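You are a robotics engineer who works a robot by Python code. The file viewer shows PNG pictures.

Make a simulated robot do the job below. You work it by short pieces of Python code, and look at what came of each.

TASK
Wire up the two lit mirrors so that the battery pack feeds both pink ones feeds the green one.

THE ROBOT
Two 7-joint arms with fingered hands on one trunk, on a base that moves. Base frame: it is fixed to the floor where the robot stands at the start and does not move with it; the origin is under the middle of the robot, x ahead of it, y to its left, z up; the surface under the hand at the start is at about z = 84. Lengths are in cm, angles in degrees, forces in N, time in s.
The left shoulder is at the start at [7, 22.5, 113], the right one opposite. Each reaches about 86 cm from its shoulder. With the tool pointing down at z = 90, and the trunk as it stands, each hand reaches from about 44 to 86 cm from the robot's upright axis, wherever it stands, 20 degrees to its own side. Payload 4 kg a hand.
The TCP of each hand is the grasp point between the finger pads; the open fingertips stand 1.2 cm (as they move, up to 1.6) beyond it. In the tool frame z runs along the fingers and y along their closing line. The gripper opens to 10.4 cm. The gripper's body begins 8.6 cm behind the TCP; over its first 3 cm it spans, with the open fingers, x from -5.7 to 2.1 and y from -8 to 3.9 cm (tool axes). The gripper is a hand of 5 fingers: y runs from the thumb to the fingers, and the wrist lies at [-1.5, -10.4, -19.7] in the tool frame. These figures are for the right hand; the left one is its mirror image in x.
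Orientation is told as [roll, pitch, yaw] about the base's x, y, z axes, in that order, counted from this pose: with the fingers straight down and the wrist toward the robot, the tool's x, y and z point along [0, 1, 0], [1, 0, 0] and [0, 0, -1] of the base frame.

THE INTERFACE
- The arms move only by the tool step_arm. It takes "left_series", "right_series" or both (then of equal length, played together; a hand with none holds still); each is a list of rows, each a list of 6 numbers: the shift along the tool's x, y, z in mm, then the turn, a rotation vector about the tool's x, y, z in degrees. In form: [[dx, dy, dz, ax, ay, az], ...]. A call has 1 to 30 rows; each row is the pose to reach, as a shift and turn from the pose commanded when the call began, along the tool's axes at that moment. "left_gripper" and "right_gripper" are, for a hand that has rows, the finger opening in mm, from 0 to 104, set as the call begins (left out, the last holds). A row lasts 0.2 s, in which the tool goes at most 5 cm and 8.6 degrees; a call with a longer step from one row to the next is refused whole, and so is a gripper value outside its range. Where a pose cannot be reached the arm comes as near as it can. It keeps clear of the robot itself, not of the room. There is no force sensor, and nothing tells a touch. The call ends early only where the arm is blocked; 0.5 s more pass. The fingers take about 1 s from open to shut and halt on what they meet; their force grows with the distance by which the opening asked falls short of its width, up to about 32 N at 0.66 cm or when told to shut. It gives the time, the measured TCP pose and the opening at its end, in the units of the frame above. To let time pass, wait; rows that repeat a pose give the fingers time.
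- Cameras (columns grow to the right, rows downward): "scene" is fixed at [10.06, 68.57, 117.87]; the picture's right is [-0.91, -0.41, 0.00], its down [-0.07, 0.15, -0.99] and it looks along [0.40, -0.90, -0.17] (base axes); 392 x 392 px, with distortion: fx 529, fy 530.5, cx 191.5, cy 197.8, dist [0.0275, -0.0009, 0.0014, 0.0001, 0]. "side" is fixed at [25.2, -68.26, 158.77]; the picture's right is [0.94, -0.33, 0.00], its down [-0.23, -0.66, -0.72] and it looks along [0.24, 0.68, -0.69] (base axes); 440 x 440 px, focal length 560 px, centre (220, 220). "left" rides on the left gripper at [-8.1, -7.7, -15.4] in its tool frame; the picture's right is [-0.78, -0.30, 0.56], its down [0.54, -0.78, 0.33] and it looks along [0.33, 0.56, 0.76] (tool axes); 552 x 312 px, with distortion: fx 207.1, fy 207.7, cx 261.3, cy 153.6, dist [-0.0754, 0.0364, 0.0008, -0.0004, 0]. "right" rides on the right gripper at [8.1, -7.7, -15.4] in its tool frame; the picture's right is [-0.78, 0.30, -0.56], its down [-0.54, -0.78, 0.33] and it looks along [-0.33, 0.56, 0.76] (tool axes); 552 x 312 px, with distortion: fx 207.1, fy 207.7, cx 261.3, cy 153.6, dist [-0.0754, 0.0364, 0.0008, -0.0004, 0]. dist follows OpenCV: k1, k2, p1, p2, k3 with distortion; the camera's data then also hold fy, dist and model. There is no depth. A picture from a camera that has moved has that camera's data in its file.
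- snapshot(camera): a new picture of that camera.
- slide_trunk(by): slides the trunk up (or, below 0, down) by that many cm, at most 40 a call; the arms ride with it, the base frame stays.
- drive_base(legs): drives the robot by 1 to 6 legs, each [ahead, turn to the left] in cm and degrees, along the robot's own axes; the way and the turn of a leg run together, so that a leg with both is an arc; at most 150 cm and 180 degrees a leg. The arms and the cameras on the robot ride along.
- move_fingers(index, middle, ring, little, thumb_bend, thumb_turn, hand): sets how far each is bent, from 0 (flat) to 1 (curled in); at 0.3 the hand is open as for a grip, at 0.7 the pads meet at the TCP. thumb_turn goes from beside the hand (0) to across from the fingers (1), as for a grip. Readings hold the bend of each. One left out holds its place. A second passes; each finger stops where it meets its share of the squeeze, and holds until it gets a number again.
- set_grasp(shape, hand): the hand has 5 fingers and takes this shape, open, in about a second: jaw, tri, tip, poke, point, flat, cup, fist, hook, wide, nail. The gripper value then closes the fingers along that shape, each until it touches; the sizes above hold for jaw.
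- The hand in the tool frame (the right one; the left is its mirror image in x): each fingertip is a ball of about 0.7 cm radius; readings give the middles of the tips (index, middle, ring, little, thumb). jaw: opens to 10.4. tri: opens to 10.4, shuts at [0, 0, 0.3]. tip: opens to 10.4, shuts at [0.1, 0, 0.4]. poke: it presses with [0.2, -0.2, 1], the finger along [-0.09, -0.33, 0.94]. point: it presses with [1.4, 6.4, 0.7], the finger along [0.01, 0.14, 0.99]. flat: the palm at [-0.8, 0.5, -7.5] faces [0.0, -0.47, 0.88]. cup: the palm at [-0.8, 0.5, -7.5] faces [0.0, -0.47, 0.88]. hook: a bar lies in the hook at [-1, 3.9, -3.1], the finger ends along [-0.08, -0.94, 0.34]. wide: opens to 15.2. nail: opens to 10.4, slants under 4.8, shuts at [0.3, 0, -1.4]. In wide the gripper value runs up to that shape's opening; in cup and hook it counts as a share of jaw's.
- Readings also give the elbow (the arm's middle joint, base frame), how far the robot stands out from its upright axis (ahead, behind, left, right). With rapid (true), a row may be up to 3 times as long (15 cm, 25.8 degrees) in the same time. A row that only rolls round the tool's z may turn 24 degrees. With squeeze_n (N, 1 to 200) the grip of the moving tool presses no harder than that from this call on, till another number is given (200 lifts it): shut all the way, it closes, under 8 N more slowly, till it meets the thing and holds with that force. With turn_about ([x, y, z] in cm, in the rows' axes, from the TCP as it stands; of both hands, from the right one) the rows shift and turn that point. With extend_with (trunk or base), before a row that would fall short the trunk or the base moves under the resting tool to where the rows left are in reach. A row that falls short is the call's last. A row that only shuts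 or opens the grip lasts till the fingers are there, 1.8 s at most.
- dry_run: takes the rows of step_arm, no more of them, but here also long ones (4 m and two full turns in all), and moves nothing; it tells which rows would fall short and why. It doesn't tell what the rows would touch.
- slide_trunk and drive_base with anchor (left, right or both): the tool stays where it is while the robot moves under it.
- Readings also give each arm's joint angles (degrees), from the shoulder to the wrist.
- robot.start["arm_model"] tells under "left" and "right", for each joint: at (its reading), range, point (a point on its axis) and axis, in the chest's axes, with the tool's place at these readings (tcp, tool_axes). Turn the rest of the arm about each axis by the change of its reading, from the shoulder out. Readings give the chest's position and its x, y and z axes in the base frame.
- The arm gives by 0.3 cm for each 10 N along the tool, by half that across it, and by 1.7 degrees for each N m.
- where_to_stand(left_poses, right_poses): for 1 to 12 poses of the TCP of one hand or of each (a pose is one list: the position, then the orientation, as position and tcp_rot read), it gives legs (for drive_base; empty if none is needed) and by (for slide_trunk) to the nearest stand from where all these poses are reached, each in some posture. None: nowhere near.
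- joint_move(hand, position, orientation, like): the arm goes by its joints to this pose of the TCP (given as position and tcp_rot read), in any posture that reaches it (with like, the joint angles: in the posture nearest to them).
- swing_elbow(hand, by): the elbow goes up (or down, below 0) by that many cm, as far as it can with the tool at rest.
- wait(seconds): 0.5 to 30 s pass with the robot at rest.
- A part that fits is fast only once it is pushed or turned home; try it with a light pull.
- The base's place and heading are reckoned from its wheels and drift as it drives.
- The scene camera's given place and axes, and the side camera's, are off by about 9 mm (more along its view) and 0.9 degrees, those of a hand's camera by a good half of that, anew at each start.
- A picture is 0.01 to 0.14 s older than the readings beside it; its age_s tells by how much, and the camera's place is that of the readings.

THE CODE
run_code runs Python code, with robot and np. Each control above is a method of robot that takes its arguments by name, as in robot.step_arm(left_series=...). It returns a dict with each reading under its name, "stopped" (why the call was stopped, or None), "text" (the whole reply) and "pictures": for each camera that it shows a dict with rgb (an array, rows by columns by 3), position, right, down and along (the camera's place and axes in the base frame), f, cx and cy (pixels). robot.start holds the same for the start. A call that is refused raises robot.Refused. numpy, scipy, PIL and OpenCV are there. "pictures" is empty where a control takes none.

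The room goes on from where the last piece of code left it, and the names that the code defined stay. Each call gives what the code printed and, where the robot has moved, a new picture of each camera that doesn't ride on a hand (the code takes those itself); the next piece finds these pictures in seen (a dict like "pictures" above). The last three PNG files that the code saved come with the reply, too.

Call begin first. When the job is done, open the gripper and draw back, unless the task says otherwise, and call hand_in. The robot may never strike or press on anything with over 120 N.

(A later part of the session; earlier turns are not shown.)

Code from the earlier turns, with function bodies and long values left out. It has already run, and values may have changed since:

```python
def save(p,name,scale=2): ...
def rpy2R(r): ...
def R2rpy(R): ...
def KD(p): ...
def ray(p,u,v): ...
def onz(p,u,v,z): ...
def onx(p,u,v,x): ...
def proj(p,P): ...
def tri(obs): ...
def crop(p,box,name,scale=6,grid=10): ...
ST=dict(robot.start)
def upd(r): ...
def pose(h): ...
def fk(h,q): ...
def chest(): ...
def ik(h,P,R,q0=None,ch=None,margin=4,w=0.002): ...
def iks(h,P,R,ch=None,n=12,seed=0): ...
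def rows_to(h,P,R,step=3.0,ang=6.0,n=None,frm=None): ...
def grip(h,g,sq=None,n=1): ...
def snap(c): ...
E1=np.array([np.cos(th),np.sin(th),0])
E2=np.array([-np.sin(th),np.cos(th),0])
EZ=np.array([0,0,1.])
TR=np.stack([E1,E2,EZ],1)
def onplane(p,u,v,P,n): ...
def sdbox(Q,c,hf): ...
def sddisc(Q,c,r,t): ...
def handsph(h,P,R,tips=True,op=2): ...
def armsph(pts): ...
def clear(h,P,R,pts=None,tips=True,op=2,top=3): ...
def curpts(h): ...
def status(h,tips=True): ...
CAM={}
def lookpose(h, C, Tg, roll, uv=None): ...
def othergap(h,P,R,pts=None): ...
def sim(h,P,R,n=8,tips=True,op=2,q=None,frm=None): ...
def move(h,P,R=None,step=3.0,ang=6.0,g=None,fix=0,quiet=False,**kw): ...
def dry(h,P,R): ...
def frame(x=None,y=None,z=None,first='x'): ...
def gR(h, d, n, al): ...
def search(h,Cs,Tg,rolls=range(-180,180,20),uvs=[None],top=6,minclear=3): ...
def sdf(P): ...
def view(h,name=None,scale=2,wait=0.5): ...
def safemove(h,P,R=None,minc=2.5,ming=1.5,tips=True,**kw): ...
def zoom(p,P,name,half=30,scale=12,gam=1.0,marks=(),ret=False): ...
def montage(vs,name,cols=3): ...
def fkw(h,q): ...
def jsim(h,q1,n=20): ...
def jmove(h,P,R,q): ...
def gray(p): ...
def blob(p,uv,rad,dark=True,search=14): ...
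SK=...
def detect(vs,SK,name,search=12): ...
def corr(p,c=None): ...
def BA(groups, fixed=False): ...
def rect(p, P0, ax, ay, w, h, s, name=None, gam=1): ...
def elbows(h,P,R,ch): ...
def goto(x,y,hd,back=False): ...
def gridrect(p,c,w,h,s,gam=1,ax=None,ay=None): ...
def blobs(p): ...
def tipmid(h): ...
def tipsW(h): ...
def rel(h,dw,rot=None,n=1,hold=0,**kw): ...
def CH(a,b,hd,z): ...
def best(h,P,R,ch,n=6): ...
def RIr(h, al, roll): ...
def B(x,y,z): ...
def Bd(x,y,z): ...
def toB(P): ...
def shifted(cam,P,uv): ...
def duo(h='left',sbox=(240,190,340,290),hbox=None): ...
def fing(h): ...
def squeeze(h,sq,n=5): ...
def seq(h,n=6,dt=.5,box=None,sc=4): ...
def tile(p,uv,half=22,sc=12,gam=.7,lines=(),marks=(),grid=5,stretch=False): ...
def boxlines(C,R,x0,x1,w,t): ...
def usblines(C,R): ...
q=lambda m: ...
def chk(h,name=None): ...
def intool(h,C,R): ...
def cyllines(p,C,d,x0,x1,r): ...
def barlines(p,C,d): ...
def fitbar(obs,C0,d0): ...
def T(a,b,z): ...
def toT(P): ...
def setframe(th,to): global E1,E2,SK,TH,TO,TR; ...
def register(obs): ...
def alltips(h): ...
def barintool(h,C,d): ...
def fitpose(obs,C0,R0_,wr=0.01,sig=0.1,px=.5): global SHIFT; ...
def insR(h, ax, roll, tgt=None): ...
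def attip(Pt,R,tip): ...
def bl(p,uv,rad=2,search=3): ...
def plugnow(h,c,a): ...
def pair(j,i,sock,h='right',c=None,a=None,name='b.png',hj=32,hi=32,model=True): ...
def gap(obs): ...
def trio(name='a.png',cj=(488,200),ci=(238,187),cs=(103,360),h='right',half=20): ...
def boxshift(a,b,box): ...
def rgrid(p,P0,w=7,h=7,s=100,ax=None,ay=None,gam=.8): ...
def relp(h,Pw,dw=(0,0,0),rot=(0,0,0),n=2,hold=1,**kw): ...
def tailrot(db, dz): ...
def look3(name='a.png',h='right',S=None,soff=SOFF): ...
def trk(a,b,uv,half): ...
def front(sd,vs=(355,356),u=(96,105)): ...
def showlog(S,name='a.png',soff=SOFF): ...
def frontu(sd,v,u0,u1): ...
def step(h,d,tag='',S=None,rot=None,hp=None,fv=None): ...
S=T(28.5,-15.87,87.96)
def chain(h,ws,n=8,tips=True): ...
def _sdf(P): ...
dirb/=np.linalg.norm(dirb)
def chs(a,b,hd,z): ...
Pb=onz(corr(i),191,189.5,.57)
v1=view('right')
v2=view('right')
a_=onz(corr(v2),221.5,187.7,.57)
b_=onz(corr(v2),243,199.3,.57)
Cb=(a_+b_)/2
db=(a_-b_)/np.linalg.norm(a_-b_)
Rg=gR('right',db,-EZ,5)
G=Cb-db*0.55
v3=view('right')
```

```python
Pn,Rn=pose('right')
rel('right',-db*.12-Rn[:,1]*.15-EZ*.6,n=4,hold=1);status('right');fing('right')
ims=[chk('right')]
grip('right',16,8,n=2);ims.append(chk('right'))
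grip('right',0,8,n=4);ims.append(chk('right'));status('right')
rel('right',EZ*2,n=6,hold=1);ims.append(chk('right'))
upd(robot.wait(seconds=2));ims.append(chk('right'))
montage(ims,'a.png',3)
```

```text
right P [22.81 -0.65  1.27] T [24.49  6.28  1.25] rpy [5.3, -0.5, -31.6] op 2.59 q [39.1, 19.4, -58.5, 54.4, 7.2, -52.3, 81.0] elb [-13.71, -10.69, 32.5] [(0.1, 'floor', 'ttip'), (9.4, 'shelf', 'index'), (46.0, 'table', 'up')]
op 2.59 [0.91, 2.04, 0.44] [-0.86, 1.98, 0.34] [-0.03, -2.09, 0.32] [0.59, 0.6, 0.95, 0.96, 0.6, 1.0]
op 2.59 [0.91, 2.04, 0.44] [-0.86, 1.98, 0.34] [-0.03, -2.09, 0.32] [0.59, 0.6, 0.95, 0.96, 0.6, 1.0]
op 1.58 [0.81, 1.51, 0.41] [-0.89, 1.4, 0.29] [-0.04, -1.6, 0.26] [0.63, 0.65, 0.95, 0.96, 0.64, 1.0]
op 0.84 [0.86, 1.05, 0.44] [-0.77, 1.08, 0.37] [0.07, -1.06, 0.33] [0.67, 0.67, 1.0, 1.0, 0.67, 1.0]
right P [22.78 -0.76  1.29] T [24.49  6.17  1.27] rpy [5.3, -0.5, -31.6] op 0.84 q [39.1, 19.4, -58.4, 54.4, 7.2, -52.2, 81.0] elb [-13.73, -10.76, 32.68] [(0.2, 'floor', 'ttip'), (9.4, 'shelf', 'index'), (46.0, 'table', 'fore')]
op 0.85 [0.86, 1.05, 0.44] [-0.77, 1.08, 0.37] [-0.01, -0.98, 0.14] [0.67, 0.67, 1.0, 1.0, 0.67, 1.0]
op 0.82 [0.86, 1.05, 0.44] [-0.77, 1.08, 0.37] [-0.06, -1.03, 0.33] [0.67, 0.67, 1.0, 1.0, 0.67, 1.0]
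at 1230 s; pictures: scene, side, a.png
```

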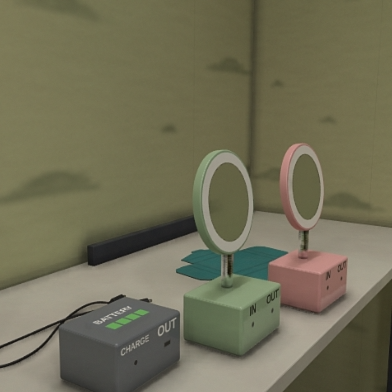

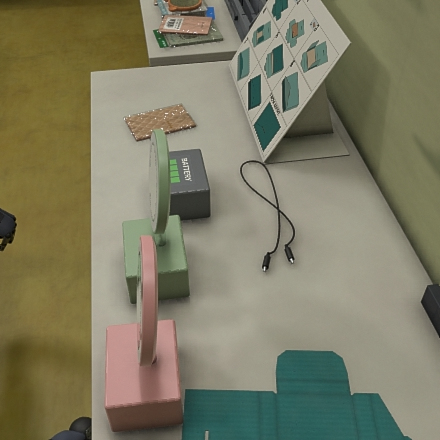

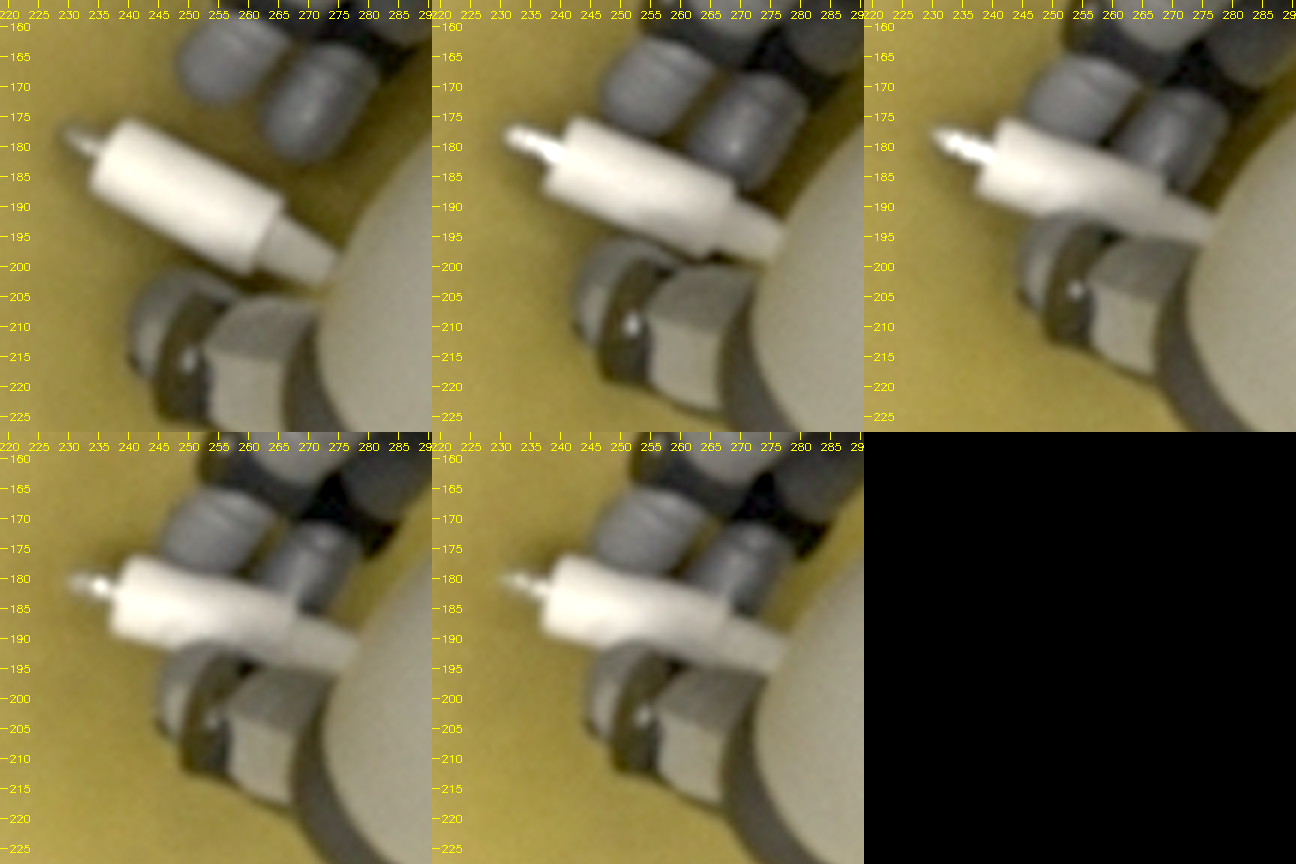

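```python
squeeze('right',11);ims=[chk('right')]
Pn,Rn=pose('right')
safemove('right',T(14,4,25),Rn,step=1.2,minc=1);ims.append(chk('right'))
safemove('right',T(13,4,40),Rn,step=1.2);ims.append(chk('right'))
upd(robot.wait(seconds=4));ims.append(chk('right'))
montage(ims,'a.png',4);status('right');view('right','b.png',wait=0);
Pn,Rn=pose('right')
o=search('left',[Pn+Rn@np.array(v) for v in [(12,-16,6),(16,-14,2),(10,-19,2),(18,-10,6),(20,-3,8)]],Pn,rolls=range(-180,180,30),uvs=[(420,110),(460,180),(330,60)],top=6)
```

```text
op 0.8 [0.85, 1.06, 0.4] [-0.89, 1.06, 0.41] [-0.06, -1.03, 0.33] [0.67, 0.68, 1.0, 1.0, 0.67, 1.0]
moved right err 0.21 0.0
op 0.74 [0.84, 1.05, 0.47] [-0.89, 1.06, 0.41] [-0.06, -1.03, 0.33] [0.68, 0.68, 1.0, 1.0, 0.68, 1.0]
moved right err 0.18 0.0
op 0.74 [0.84, 1.05, 0.47] [-0.89, 1.06, 0.41] [-0.06, -1.03, 0.33] [0.68, 0.68, 1.0, 1.0, 0.68, 1.0]
op 0.7 [0.77, 1.02, 0.41] [-0.89, 1.06, 0.41] [-0.06, -1.03, 0.33] [0.68, 0.68, 1.0, 1.0, 0.68, 1.0]
right P [10.97 -0.23 39.92] T [12.85  4.07 39.9 ] rpy [5.3, -0.4, -31.6] op 0.7 q [60.9, 42.7, -48.9, 120.9, 39.4, -112.8, 82.6] elb [-12.0, -22.38, 45.46] [(21.6, 'table', 'wrist'), (27.9, 'shelf', 'itip'), (32.9, 'gbox', 'wrist')]
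34 [ 0.11 18.36 38.72] (330, 60) 0 [13.11  7.89 29.26] [-40.52 -35.57 -25.54] {'err': np.float64(0.0), 'worst': (21.7, 'shelf', 'little', np.float64(1.0)), 'og': 9.8, 'q': array([ 33.,  16., -52.,  93.,  48., -20.,  20.]), 'elb': array([-15.,  51.,  30.])} (21.7, 'shelf', 'little') 64
35 [ 0.11 18.36 38.72] (330, 60) 30 [16.76 10.3  33.61] [ -3.29 -47.48 -49.15] {'err': np.float64(0.0), 'worst': (22.5, 'shelf', 'itip', np.float64(1.0)), 'og': 10.0, 'q': array([ 37.,  18., -52.,  98.,  31., -22.,  11.]), 'elb': array([-14.,  52.,  32.])} (22.7, 'shelf', 'itip') 65
37 [ 7.49 20.83 39.31] (330, 60) 0 [15.86  6.67 29.43] [-39.47 -34.29 -47.07] {'err': np.float64(0.0), 'worst': (17.4, 'shelf', 'little', np.float64(1.0)), 'og': 9.7, 'q': array([ 41.,   5., -40.,  68.,  96., -46., -36.]), 'elb': array([-11.,  45.,  32.])} (17.4, 'shelf', 'little') 67
42 [ 7.49 20.83 39.31] (330, 60) 30 [20.14  7.5  33.79] [ -2.88 -45.96 -70.37] {'err': np.float64(0.0), 'worst': (19.3, 'shelf', 'little', np.float64(1.0)), 'og': 9.7, 'q': array([ 45.,   6., -40.,  72.,  93., -41., -57.]), 'elb': array([-10.,  46.,  34.])} (19.3, 'shelf', 'little') 72
43 [ 7.49 20.83 39.31] (330, 60) -30 [10.    5.65 27.84] [-65.18 -15.21 -36.88] {'err': np.float64(0.0), 'worst': (21.5, 'shelf', 'little', np.float64(1.0)), 'og': 9.7, 'q': array([ 36.,   6., -42.,  71.,  99., -49., -11.]), 'elb': array([-14.,  46.,  31.])} (21.5, 'shelf', 'little') 73
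45 [ 7.49 20.83 39.31] (420, 110) -30 [16.71  7.68 28.81] [-64.54 -20.51 -14.21] {'err': np.float64(0.0), 'worst': (17.3, 'shelf', 'little', np.float64(1.0)), 'og': 12.8, 'q': array([ 32.,   9., -42.,  78.,  84., -25.,   1.]), 'elb': array([-15.,  48.,  29.])} (17.3, 'shelf', 'little') 75
at 1242 s; pictures: scene, side, a.png, b.png
```

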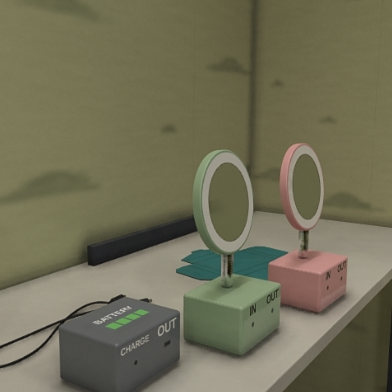

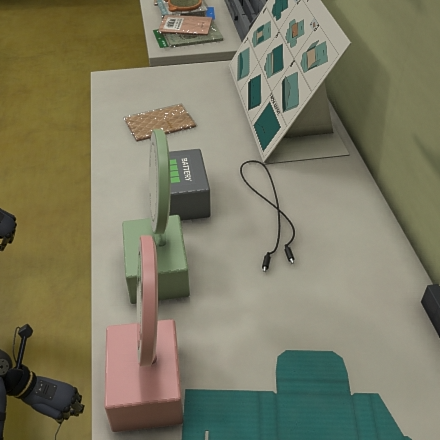

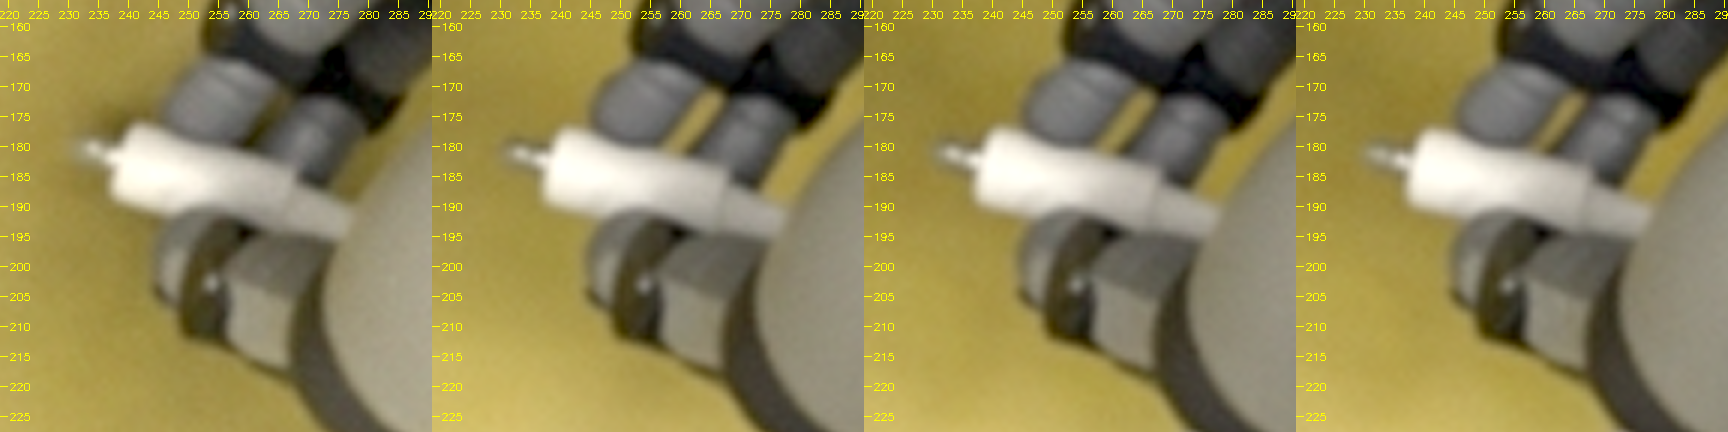

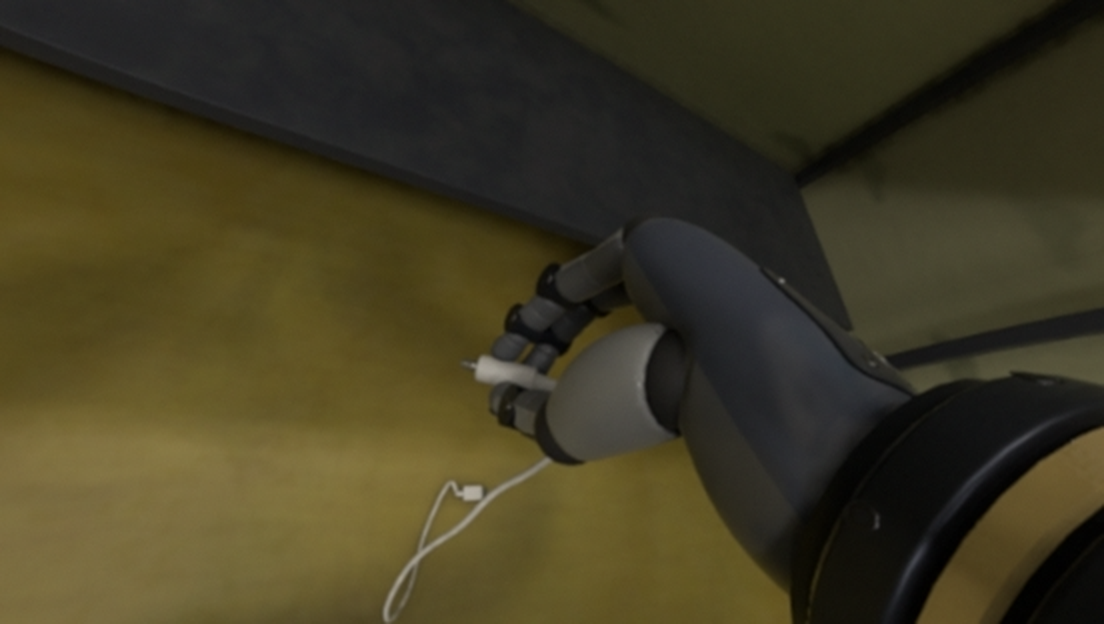

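```python
safemove('left',o[1][4],o[1][5])
j=view('left');i=view('right',wait=0)
montage([tile(j,proj(corr(j),pose('right')[0])[0],half=36,sc=9,gam=.7,stretch=True),tile(i,(254,186),half=36,sc=9,gam=.7,stretch=True)],'a.png',2);save(j,'b.png',2);fing('right')
```

```text
moved left err 0.22 0.3
op 0.7 [0.77, 1.02, 0.41] [-0.89, 1.06, 0.41] [-0.06, -1.03, 0.33] [0.68, 0.68, 1.0, 1.0, 0.68, 1.0]
at 1248 s; pictures: scene, side, a.png, b.png
```

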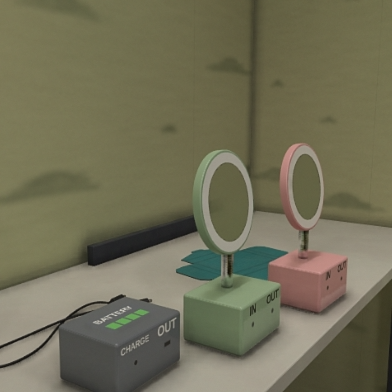

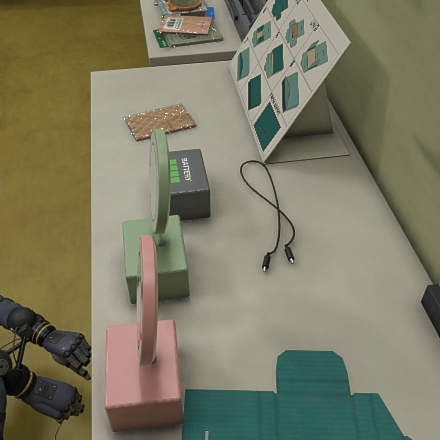

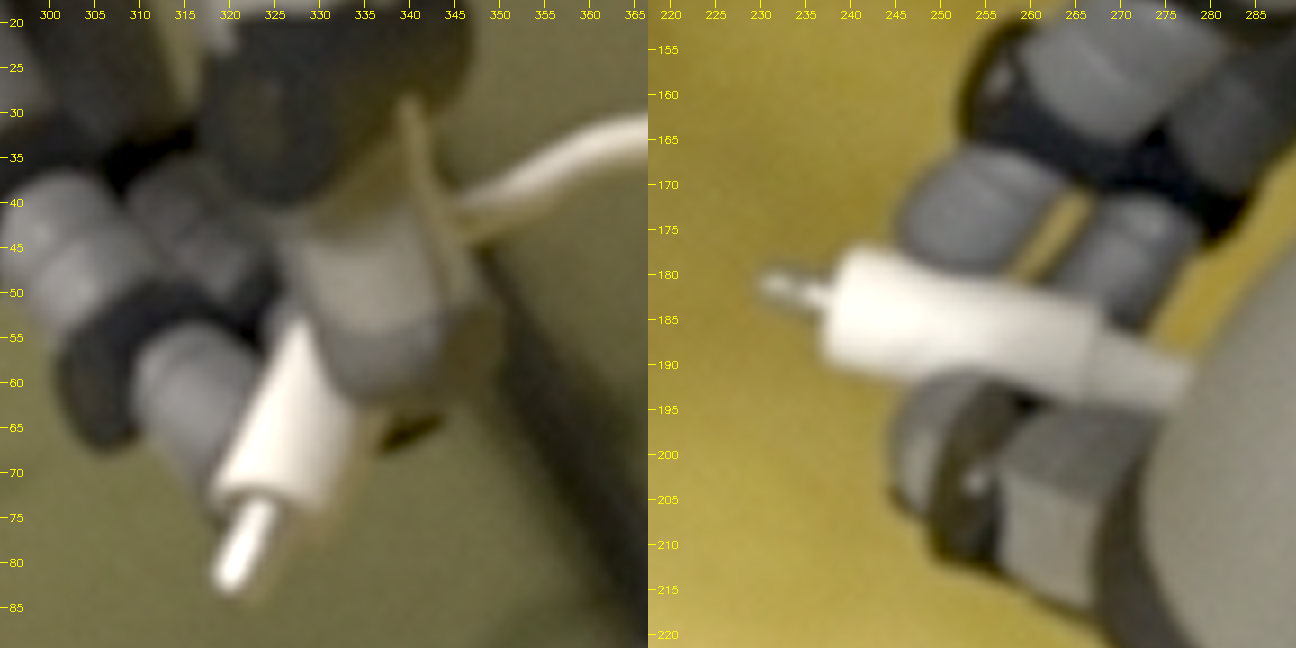

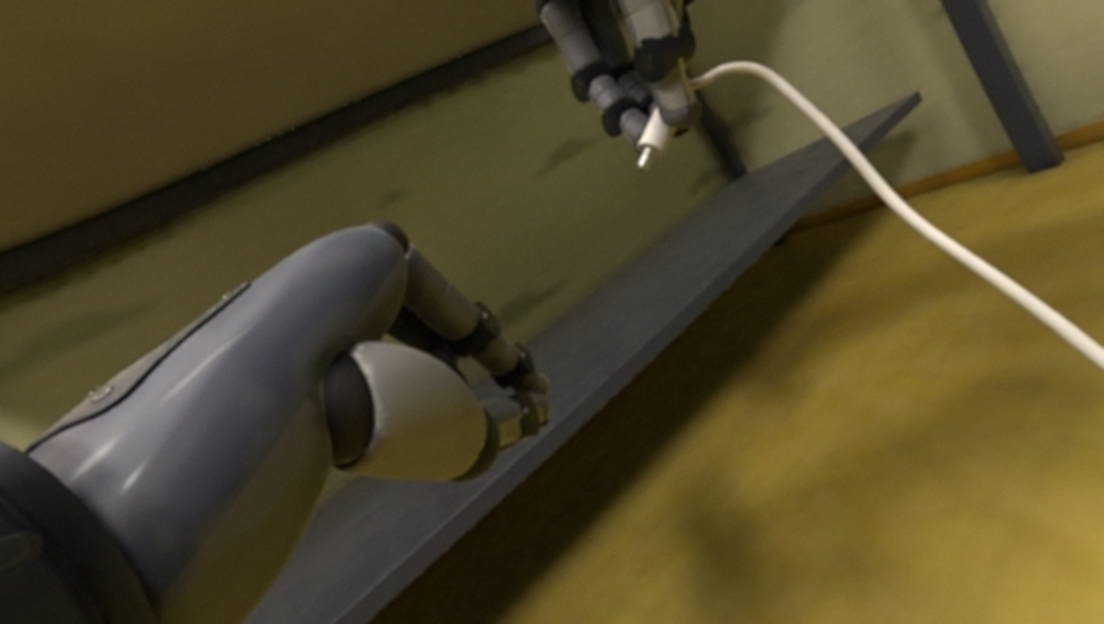

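```python
Pn,Rn=pose('right')
C,dd=fitbar([(i,2.25,(229.6,181)),(i,1.3,(238.8,183.3)),(i,-1.3,(266.3,189)),(j,2.25,(320.6,84.3)),(j,1.3,(324.6,74.3))],Pn,Rn@np.array([.9,0,.4]))
c_,a_=barintool('right',C,dd)
montage([tile(j,(328,60),half=36,sc=9,gam=.7,stretch=True,lines=barlines(j,C+SHIFT[id(j)],dd)),tile(i,(254,186),half=36,sc=9,gam=.7,stretch=True,lines=barlines(i,C+SHIFT[id(i)],dd))],'a.png',2)
def tiprel(h,c,a):
    for k,n in ((0,'idx'),(1,'mid'),(4,'thb')):
        r=np.array(ST[h+'_fingertips'][k])-c;al=r@a;p=r-al*a;print(n,'along',round(al,2),'dist',round(np.linalg.norm(p),2),p/np.linalg.norm(p))
tiprel('right',c_,a_)
```

```text
res 0.21 0.12 shifts [ 0.01  0.01  0.01 -0.01 -0.01 -0.01]
centre [0.25 0.29 0.39] axis [ 0.76 -0.03  0.65] alpha 40.2 yaw -1.5
idx along 0.39 dist 0.81 [ 0.28  0.92 -0.29]
mid along -0.87 dist 1.06 [-0.44  0.71  0.55]
thb along -0.24 dist 1.34 [-0.09 -0.99  0.07]
at 1248 s; pictures: a.png
```

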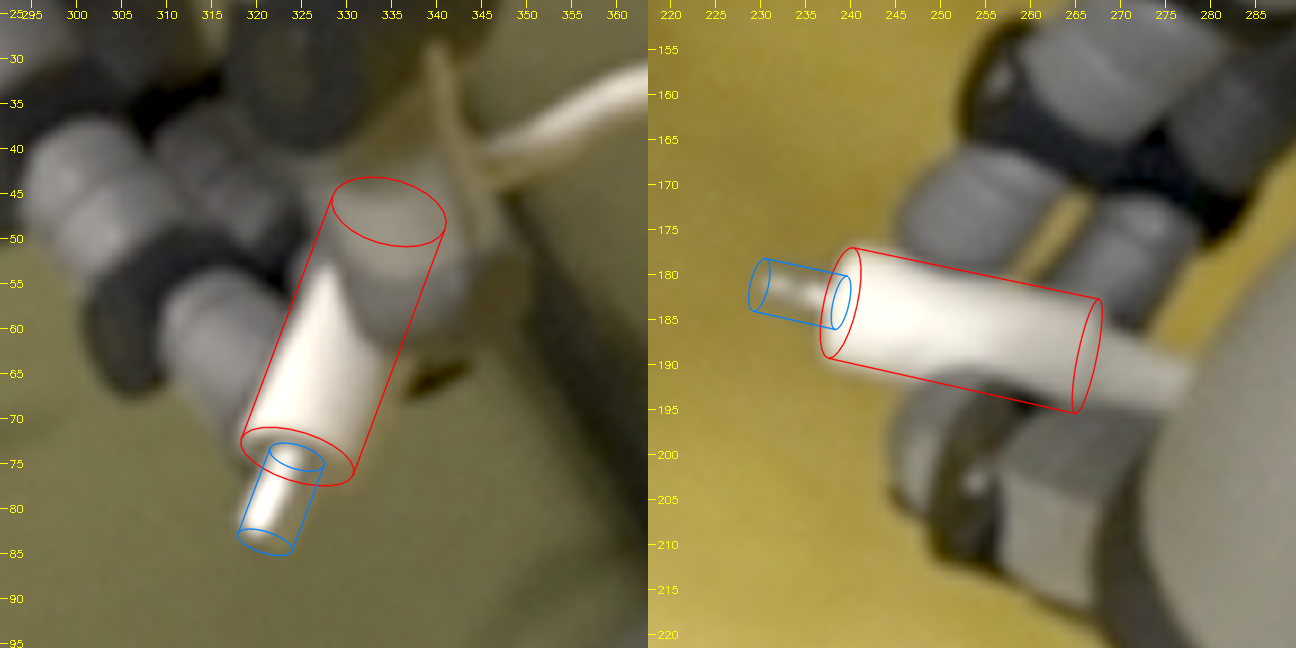

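```python
cR,aR=c_+np.array([.12,-.15,-.2]),a_
safemove('left',B(45,32,-16),pose('left')[1])
ims=[chk('right')]
upd(robot.slide_trunk(by=18));ims.append(chk('right'));status('right');status('left')
for (a,b,hd,z) in [(-36,14,-4,129.5),(-42,14,0,129.5),(-36,14,-4,122),(-36,8,-4,125)]:
    for roll in (0,15,30):
        RI_=insR('right',aR,roll);P=attip(S+E1*.9,RI_,cR+aR*2.25)
        print(a,b,hd,z,roll,best('right',P,RI_,chs(a,b,hd,z)),clear('right',P,RI_,op=.8),toT(P+RI_@CAM['right'][0]).round(1))
montage(ims,'a.png',2)
```

```text
moved left err 0.37 0.0
op 0.57 [0.82, 1.09, 0.41] [-0.89, 1.06, 0.41] [-0.06, -1.03, 0.33] [0.67, 0.68, 1.0, 1.0, 0.69, 1.0]
op 0.55 [0.82, 1.09, 0.41] [-0.83, 1.1, 0.45] [-0.06, -1.03, 0.33] [0.67, 0.67, 1.0, 1.0, 0.68, 1.0]
right P [11.07 -0.25 57.98] T [12.95  4.07 57.96] rpy [5.3, -0.4, -31.6] op 0.55 q [61.9, 43.2, -50.0, 121.0, 40.3, -112.4, 83.3] elb [-12.31, -22.74, 63.87] [(11.9, 'table', 'kn1'), (23.2, 'gbox', 'palm'), (25.0, 'pbox', 'palm')]
left P [ 3.94 53.3  58.61] T [-5.86 54.71 58.59] rpy [-3.6, -47.5, -49.1] op 0.0 q [73.8, 99.2, -94.9, 112.7, 11.6, 38.5, 66.4] elb [-36.79, 77.13, 75.06] [(29.6, 'table', 'little'), (54.4, 'bbox', 'index'), (54.8, 'shelf', 'ttip')]
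-36 14 -4 129.5 0 (24, [38, 25, -58, 79, -8, -86, 148], [-12.0, -23.0, 106.0]) [(0.4, 'pbox', 'ttip'), (2.8, 'table', 'ttip'), (5.9, 'pstem', 'itip')] [ 23.2  -7.9 104.9]
-36 14 -4 129.5 15 (23, [37, 30, -52, 83, 5, -79, 149], [-13.0, -25.0, 107.0]) [(0.4, 'pbox', 'ttip'), (2.6, 'table', 'itip'), (6.0, 'pstem', 'itip')] [ 23.2 -12.5 106.4]
-36 14 -4 129.5 30 (25, [34, 33, -45, 85, 18, -71, 147], [-15.0, -27.0, 107.0]) [(0.4, 'pbox', 'ttip'), (2.4, 'table', 'itip'), (6.2, 'pstem', 'itip')] [ 23.2 -17.4 106.6]
-42 14 0 129.5 0 (24, [28, 1, -8, 67, -42, -69, 120], [-18.0, -9.0, 101.0]) [(0.4, 'pbox', 'ttip'), (2.8, 'table', 'ttip'), (5.9, 'pstem', 'itip')] [ 23.2  -7.9 104.9]
-42 14 0 129.5 15 (25, [41, 28, -51, 71, 7, -74, 147], [-14.0, -23.0, 108.0]) [(0.4, 'pbox', 'ttip'), (2.6, 'table', 'itip'), (6.0, 'pstem', 'itip')] [ 23.2 -12.5 106.4]
-42 14 0 129.5 30 (27, [40, 32, -46, 72, 21, -67, 145], [-16.0, -25.0, 108.0]) [(0.4, 'pbox', 'ttip'), (2.4, 'table', 'itip'), (6.2, 'pstem', 'itip')] [ 23.2 -17.4 106.6]
-36 14 -4 122 0 (20, [22, -3, -9, 89, -42, -80, 106], [-16.0, -8.0, 92.0]) [(0.4, 'pbox', 'ttip'), (2.8, 'table', 'ttip'), (5.9, 'pstem', 'itip')] [ 23.2  -7.9 104.9]
-36 14 -4 122 15 (26, [42, 33, -51, 92, 11, -89, 146], [-12.0, -27.0, 102.0]) [(0.4, 'pbox', 'ttip'), (2.6, 'table', 'itip'), (6.0, 'pstem', 'itip')] [ 23.2 -12.5 106.4]
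-36 14 -4 122 30 (24, [40, 37, -46, 93, 24, -81, 148], [-13.0, -29.0, 102.0]) [(0.4, 'pbox', 'ttip'), (2.4, 'table', 'itip'), (6.2, 'pstem', 'itip')] [ 23.2 -17.4 106.6]
-36 8 -4 125 0 (18, [43, 20, -60, 83, -7, -97, 148], [-9.0, -26.0, 102.0]) [(0.4, 'pbox', 'ttip'), (2.8, 'table', 'ttip'), (5.9, 'pstem', 'itip')] [ 23.2  -7.9 104.9]
-36 8 -4 125 15 (23, [40, 24, -53, 88, 4, -90, 149], [-11.0, -28.0, 102.0]) [(0.4, 'pbox', 'ttip'), (2.6, 'table', 'itip'), (6.0, 'pstem', 'itip')] [ 23.2 -12.5 106.4]
-36 8 -4 125 30 (24, [36, 27, -44, 91, 14, -83, 148], [-13.0, -30.0, 101.0]) [(0.4, 'pbox', 'ttip'), (2.4, 'table', 'itip'), (6.2, 'pstem', 'itip')] [ 23.2 -17.4 106.6]
at 1254 s; pictures: scene, side, a.png
```

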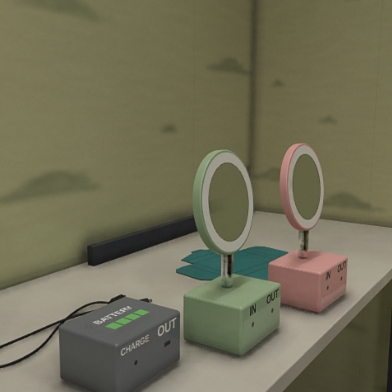

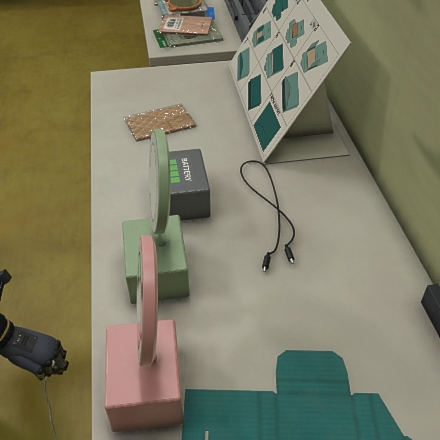

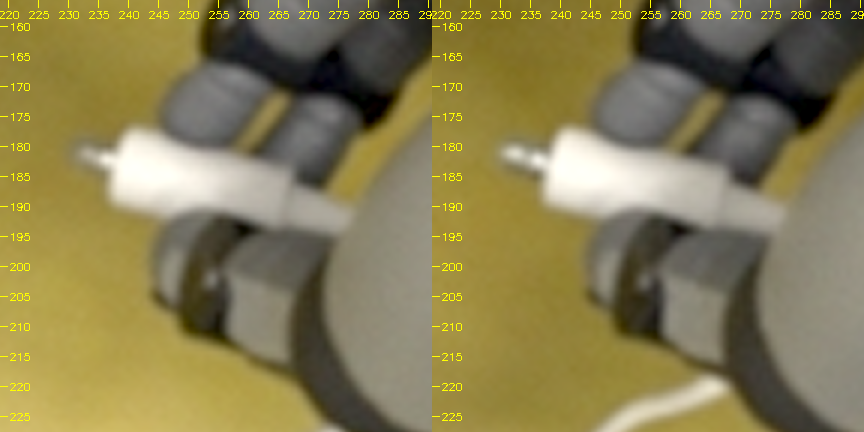

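```python
upd(robot.slide_trunk(by=28));ims=[chk('right')]
upd(robot.slide_trunk(by=27));ims.append(chk('right'))
RIp=insR('right',aR,12)
Pn,Rn=pose('right')
chain('right',[(T(10,-4,100),RIp)])
safemove('right',T(10,-4,100),RIp,step=1.2,ang=3);ims.append(chk('right'))
upd(robot.drive_base(legs=[[0,-12],[6,0],[0,-4]]));upd(robot.wait(seconds=1));ims.append(chk('right'))
print(ST['robot x, y, heading'],toT(ST['chest position']));status('right');status('left')
montage(ims,'a.png',4);i=view('right','b.png',wait=0)
```

```text
op 0.59 [0.82, 1.09, 0.41] [-0.83, 1.1, 0.45] [-0.06, -1.03, 0.33] [0.67, 0.67, 1.0, 1.0, 0.68, 1.0]
op 0.59 [0.82, 1.09, 0.41] [-0.83, 1.1, 0.45] [-0.06, -1.03, 0.33] [0.67, 0.67, 1.0, 1.0, 0.68, 1.0]
  right [ 10.  -4. 100.] [  40.   12. -104.] 83 err 1.69 (19.0, 'gdisc', 'index') og 42.7 [  36.   50.  -57.  126.   16. -114.  171.] [-13. -27. 112.]
NOT MOVED {'err': np.float64(1.69), 'worst': (19.0, 'gdisc', 'index', np.float64(0.12)), 'og': 42.7, 'q': array([  36.,   50.,  -57.,  126.,   16., -114.,  171.]), 'elb': array([-21., -25., 112.])}
op 0.59 [0.82, 1.09, 0.41] [-0.83, 1.1, 0.45] [-0.06, -1.03, 0.33] [0.67, 0.67, 1.0, 1.0, 0.68, 1.0]
op 0.6 [0.82, 1.09, 0.41] [-0.83, 1.1, 0.45] [-0.06, -1.03, 0.33] [0.67, 0.67, 1.0, 1.0, 0.68, 1.0]
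[-35.51, 20.4, -16.7] [-36.98  13.97 129.3 ]
right P [  8.78 -15.22 112.96] T [ 14.04 -11.03 112.94] rpy [5.3, -0.2, -47.6] op 0.6 q [61.9, 43.1, -49.7, 120.9, 40.4, -112.6, 83.1] elb [-19.63, -30.08, 118.6] [(15.2, 'pdisc', 'index'), (20.5, 'gdisc', 'index'), (23.7, 'pstem', 'itip')]
left P [ 16.66  38.26 113.54] T [  9.88  42.86 113.52] rpy [-3.5, -47.5, -65.1] op 0.0 q [75.9, 99.2, -96.4, 112.8, 10.7, 38.3, 67.3] elb [-15.99, 72.27, 129.76] [(31.6, 'table', 'ttip'), (37.6, 'bbox', 'itip'), (40.3, 'gdisc', 'itip')]
at 1269 s; pictures: scene, side, a.png, b.png
```

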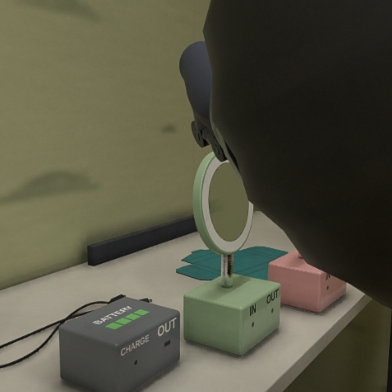

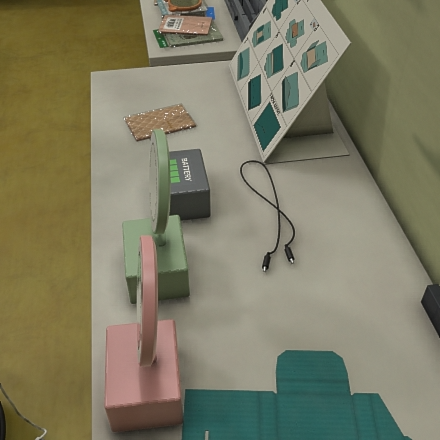

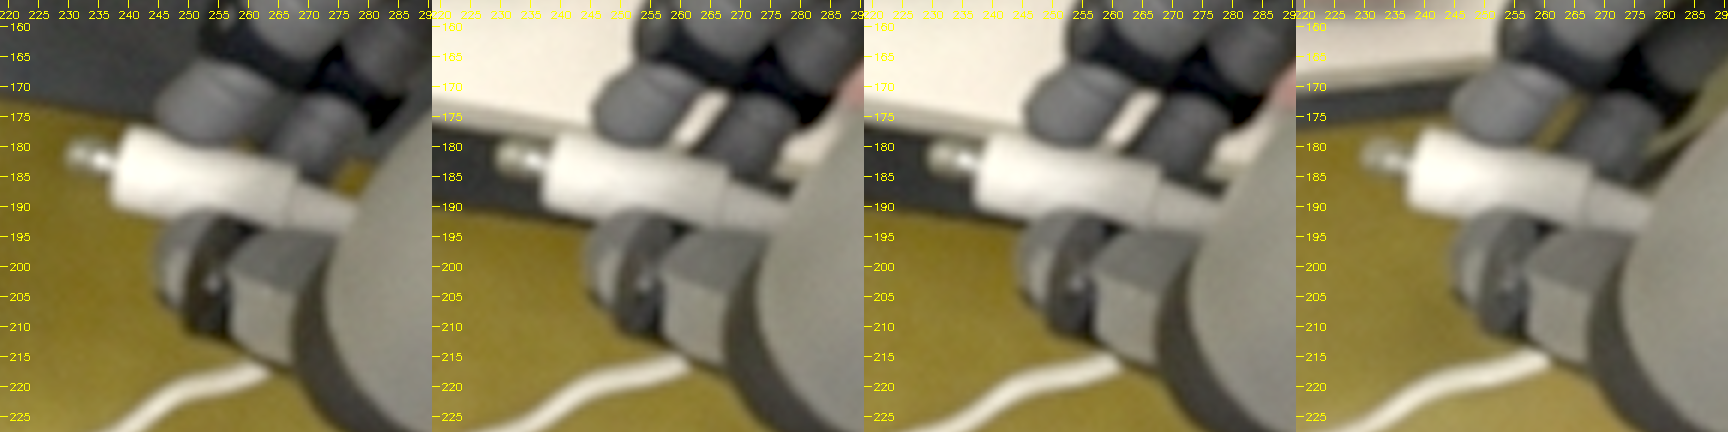

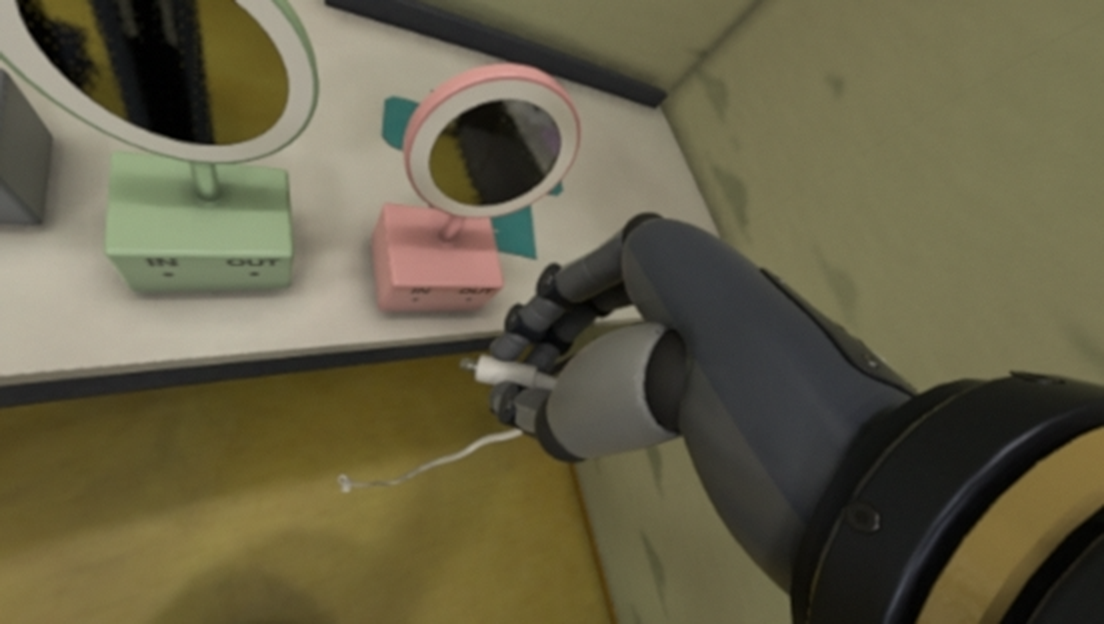

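```python
register([(i,'gIN',(84,137)),(i,'gOUT',(127,137)),(i,'pIN',(208,150)),(i,'pOUT',(234.5,149.5))])
S=SK['pIN']+E1*.1
RIp=insR('right',aR,12);tipR=cR+aR*2.25
Ppre=attip(S-E1*5+EZ*1,RIp,tipR)
chain('right',[(Ppre+EZ*6-E1*2,RIp),(Ppre,RIp)])
safemove('right',Ppre+EZ*6-E1*2,RIp,step=1.2,ang=3);safemove('right',Ppre,RIp,step=1.2,ang=3)
i=view('right','b.png');fing('right')
Cs=[T(a,b,z) for a,b in ((17,3),(19,5),(15,7),(18,10)) for z in (88.5,91)]
o=search('left',Cs,S,rolls=range(-120,121,20),uvs=[(330,60),(420,80),(470,150),(470,230),(240,40)],top=10)
```

```text
reg [-12.76  -2.38  -1.29  -0.03] res 0.31
  right [ 19. -16.  95.] [  40.   12. -104.] 70 err 0.0 (9.1, 'pbox', 'itip') og 42.6 [ 31.  37. -47. 107.   4. -96. 147.] [-18. -28. 107.]
  right [ 21. -16.  89.] [  40.   12. -104.] 0 err 0.0 (5.0, 'table', 'itip') og 44.4 [ 30.  33. -50.  96.   0. -87. 149.] [-17. -27. 105.]
moved right err 0.11 0.4
moved right err 0.26 0.4
op 0.64 [0.76, 0.99, 0.38] [-0.83, 1.1, 0.45] [0.04, -1.04, 0.3] [0.68, 0.67, 1.0, 1.0, 0.68, 1.0]
13 [13.79  2.22 90.97] (470, 150) 60 [27.53 -8.35 99.2 ] [  71.97  -62.07 -124.44] {'err': np.float64(0.0), 'worst': (3.2, 'gdisc', 'ttip', np.float64(1.0)), 'og': 12.8, 'q': array([ 51.,   5., -85.,  40.,  50.,  53., -18.]), 'elb': array([  3.,  33., 109.])} (3.4, 'gdisc', 'ttip') 43
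17 [13.79  2.22 88.47] (470, 150) 60 [27.28 -7.56 98.  ] [  82.02  -65.04 -133.45] {'err': np.float64(0.0), 'worst': (3.6, 'gdisc', 'ttip', np.float64(1.0)), 'og': 13.6, 'q': array([ 50.,  -1., -88.,  26.,  51.,  66., -13.]), 'elb': array([  1.,  30., 108.])} (3.7, 'table', 'wrist') 47
20 [13.79  2.22 90.97] (470, 230) 60 [ 24.76  -9.97 100.94] [  86.5   -66.61 -150.69] {'err': np.float64(0.01), 'worst': (4.1, 'table', 'wrist', np.float64(1.0)), 'og': 10.2, 'q': array([ 54.,  -6., -89.,  16.,  42.,  73.,   3.]), 'elb': array([  1.,  27., 110.])} (4.1, 'table', 'wrist') 48
27 [13.79  2.22 90.97] (420, 80) 80 [27.06 -8.75 99.45] [  77.48  -38.89 -119.27] {'err': np.float64(0.0), 'worst': (3.5, 'gdisc', 'ttip', np.float64(1.0)), 'og': 11.0, 'q': array([ 47.,  10., -73.,  58.,  47.,  30., -49.]), 'elb': array([  2.,  37., 107.])} (3.7, 'gdisc', 'ttip') 57
29 [13.79  2.22 88.47] (420, 80) 80 [26.8  -7.93 98.26] [  82.78  -42.45 -122.73] {'err': np.float64(0.0), 'worst': (3.9, 'gdisc', 'ttip', np.float64(1.0)), 'og': 11.8, 'q': array([ 49.,   9., -84.,  52.,  56.,  44., -50.]), 'elb': array([  3.,  36., 108.])} (4.1, 'gdisc', 'ttip') 59
29 [14.86 -2.12 90.97] (470, 150) 80 [ 25.17 -14.26 101.67] [  87.06  -44.23 -138.38] {'err': np.float64(0.0), 'worst': (3.5, 'pdisc', 'itip', np.float64(1.0)), 'og': 6.9, 'q': array([ 55.,  -3., -85.,  33.,  39.,  53., -27.]), 'elb': array([  2.,  29., 110.])} (3.8, 'pdisc', 'itip') 59
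30 [13.79  2.22 90.97] (470, 150) 80 [ 23.87  -9.83 101.99] [  88.69  -44.71 -140.26] {'err': np.float64(0.0), 'worst': (6.0, 'gdisc', 'ttip', np.float64(1.0)), 'og': 8.0, 'q': array([ 53.,   9., -86.,  50.,  42.,  50., -32.]), 'elb': array([  4.,  35., 109.])} (6.5, 'gdisc', 'ttip') 60
31 [17.38  4.48 90.97] (470, 150) 80 [ 25.57  -8.85 102.07] [  89.09  -44.83 -148.99] {'err': np.float64(0.0), 'worst': (4.5, 'gdisc', 'ttip', np.float64(1.0)), 'og': 10.3, 'q': array([ 56.,   4., -88.,  34.,  32.,  63., -15.]), 'elb': array([  4.,  32., 111.])} (5.0, 'gdisc', 'ttip') 61
32 [13.79  2.22 90.97] (470, 230) 80 [ 20.66 -11.45 102.56] [  91.81  -46.93 -157.41] {'err': np.float64(0.0), 'worst': (7.1, 'table', 'wrist', np.float64(1.0)), 'og': 5.6, 'q': array([ 56.,   2., -89.,  37.,  32.,  65., -14.]), 'elb': array([  4.,  31., 110.])} (7.1, 'table', 'wrist') 62
33 [13.79  2.22 88.47] (470, 150) 80 [ 23.54  -8.78 100.8 ] [  95.91  -46.52 -145.43] {'err': np.float64(0.0), 'worst': (6.2, 'table', 'wrist', np.float64(1.0)), 'og': 9.0, 'q': array([ 52.,   5., -88.,  42.,  44.,  61., -32.]), 'elb': array([  3.,  33., 109.])} (6.2, 'table', 'wrist') 63
at 1278 s; pictures: scene, side, b.png
```

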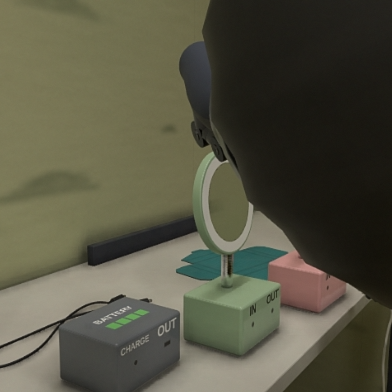

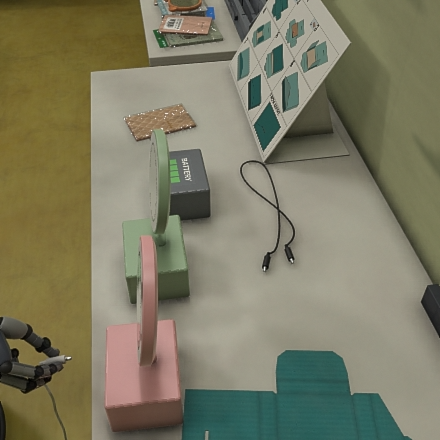

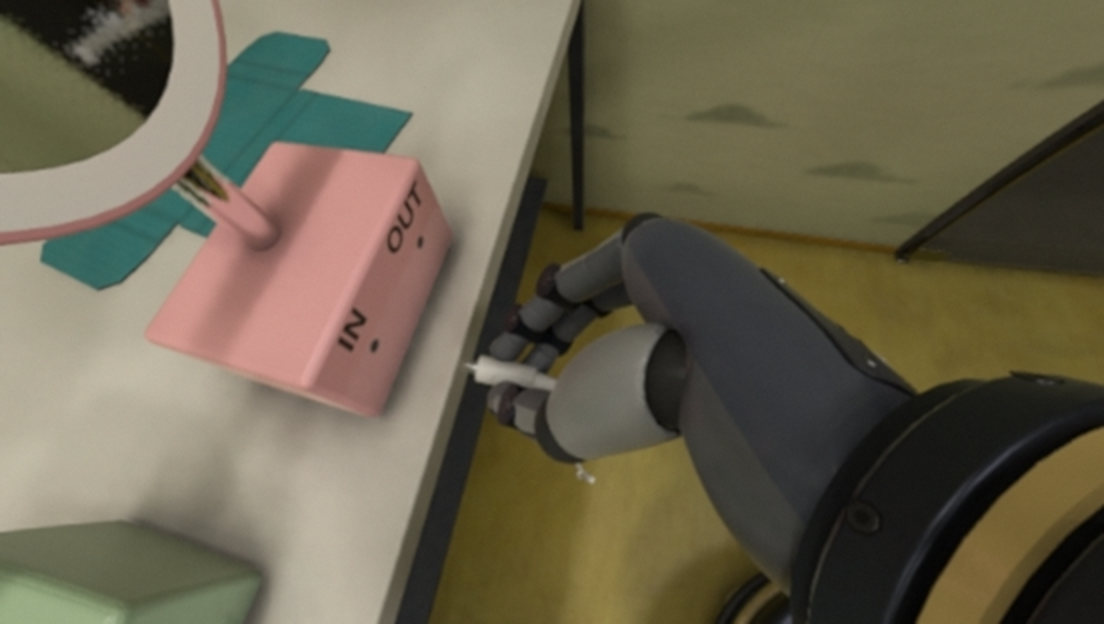

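```python
PO,RO=lookpose('left',T(15,6,89.5),S,80,(445,115))
chain('left',[(PO-E1*8+E2*6+EZ*4,RO),(PO,RO)])
safemove('left',PO-E1*8+E2*6+EZ*4,RO);safemove('left',PO,RO)
safemove('right',attip(S-E1*1.5,RIp,tipR),RIp,step=.8,minc=1)
i=view('right');j=view('left',wait=0);sd=snap('side');fing('right');status('right');status('left')
Tw=plugnow('right',cR,aR)[0]+E1*1.8
montage([tile(j,proj(corr(j),Tw)[0],half=26,sc=10,gam=.7,stretch=True),tile(i,(238,182),half=26,sc=10,gam=.8,stretch=True),tile(sd,(86,360),half=26,sc=10,gam=.8)],'a.png',3)
log=[(i,j,sd)];showlog(S-E1*1,'b.png')
```

```text
left [ 21.   4. 104.] [  87.  -44. -131.] 60 err 0.0 (12.9, 'gdisc', 'ttip') og 8.7 [ 52.  28. -91.  86.  69.  44. -65.] [ -4.  48. 110.]
  left [ 29.  -2. 100.] [  87.  -44. -131.] 0 err 0.0 (4.9, 'gdisc', 'ttip') og 8.8 [ 56.   7. -96.  50.  63.  52. -46.] [ -2.  36. 110.]
moved left err 0.18 0.2
moved left err 0.18 0.4
moved right err 0.26 0.3
op 0.64 [0.76, 0.99, 0.38] [-0.83, 1.1, 0.45] [0.04, -1.04, 0.3] [0.68, 0.67, 1.0, 1.0, 0.68, 1.0]
right P [ 17.96 -22.2   87.96] T [ 24.46 -15.9   87.99] rpy [40.0, 11.8, -104.5] op 0.64 q [34.7, 29.7, -51.6, 86.3, 0.9, -82.7, 148.7] elb [-22.51, -22.52, 105.72] [(2.7, 'pbox', 'ttip'), (2.8, 'table', 'itip'), (7.9, 'pstem', 'itip')]
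left P [ 25.16  -9.72 100.2 ] T [ 28.73  -2.14 100.23] rpy [86.5, -43.4, -131.3] op 0.0 q [57.3, 7.4, -99.6, 50.5, 66.6, 52.5, -47.4] elb [4.75, 34.25, 111.12] [(5.3, 'gdisc', 'ttip'), (7.0, 'gstem', 'ttip'), (7.3, 'gbox', 'thumb')]
at 1287 s; pictures: scene, side, a.png, b.png
```

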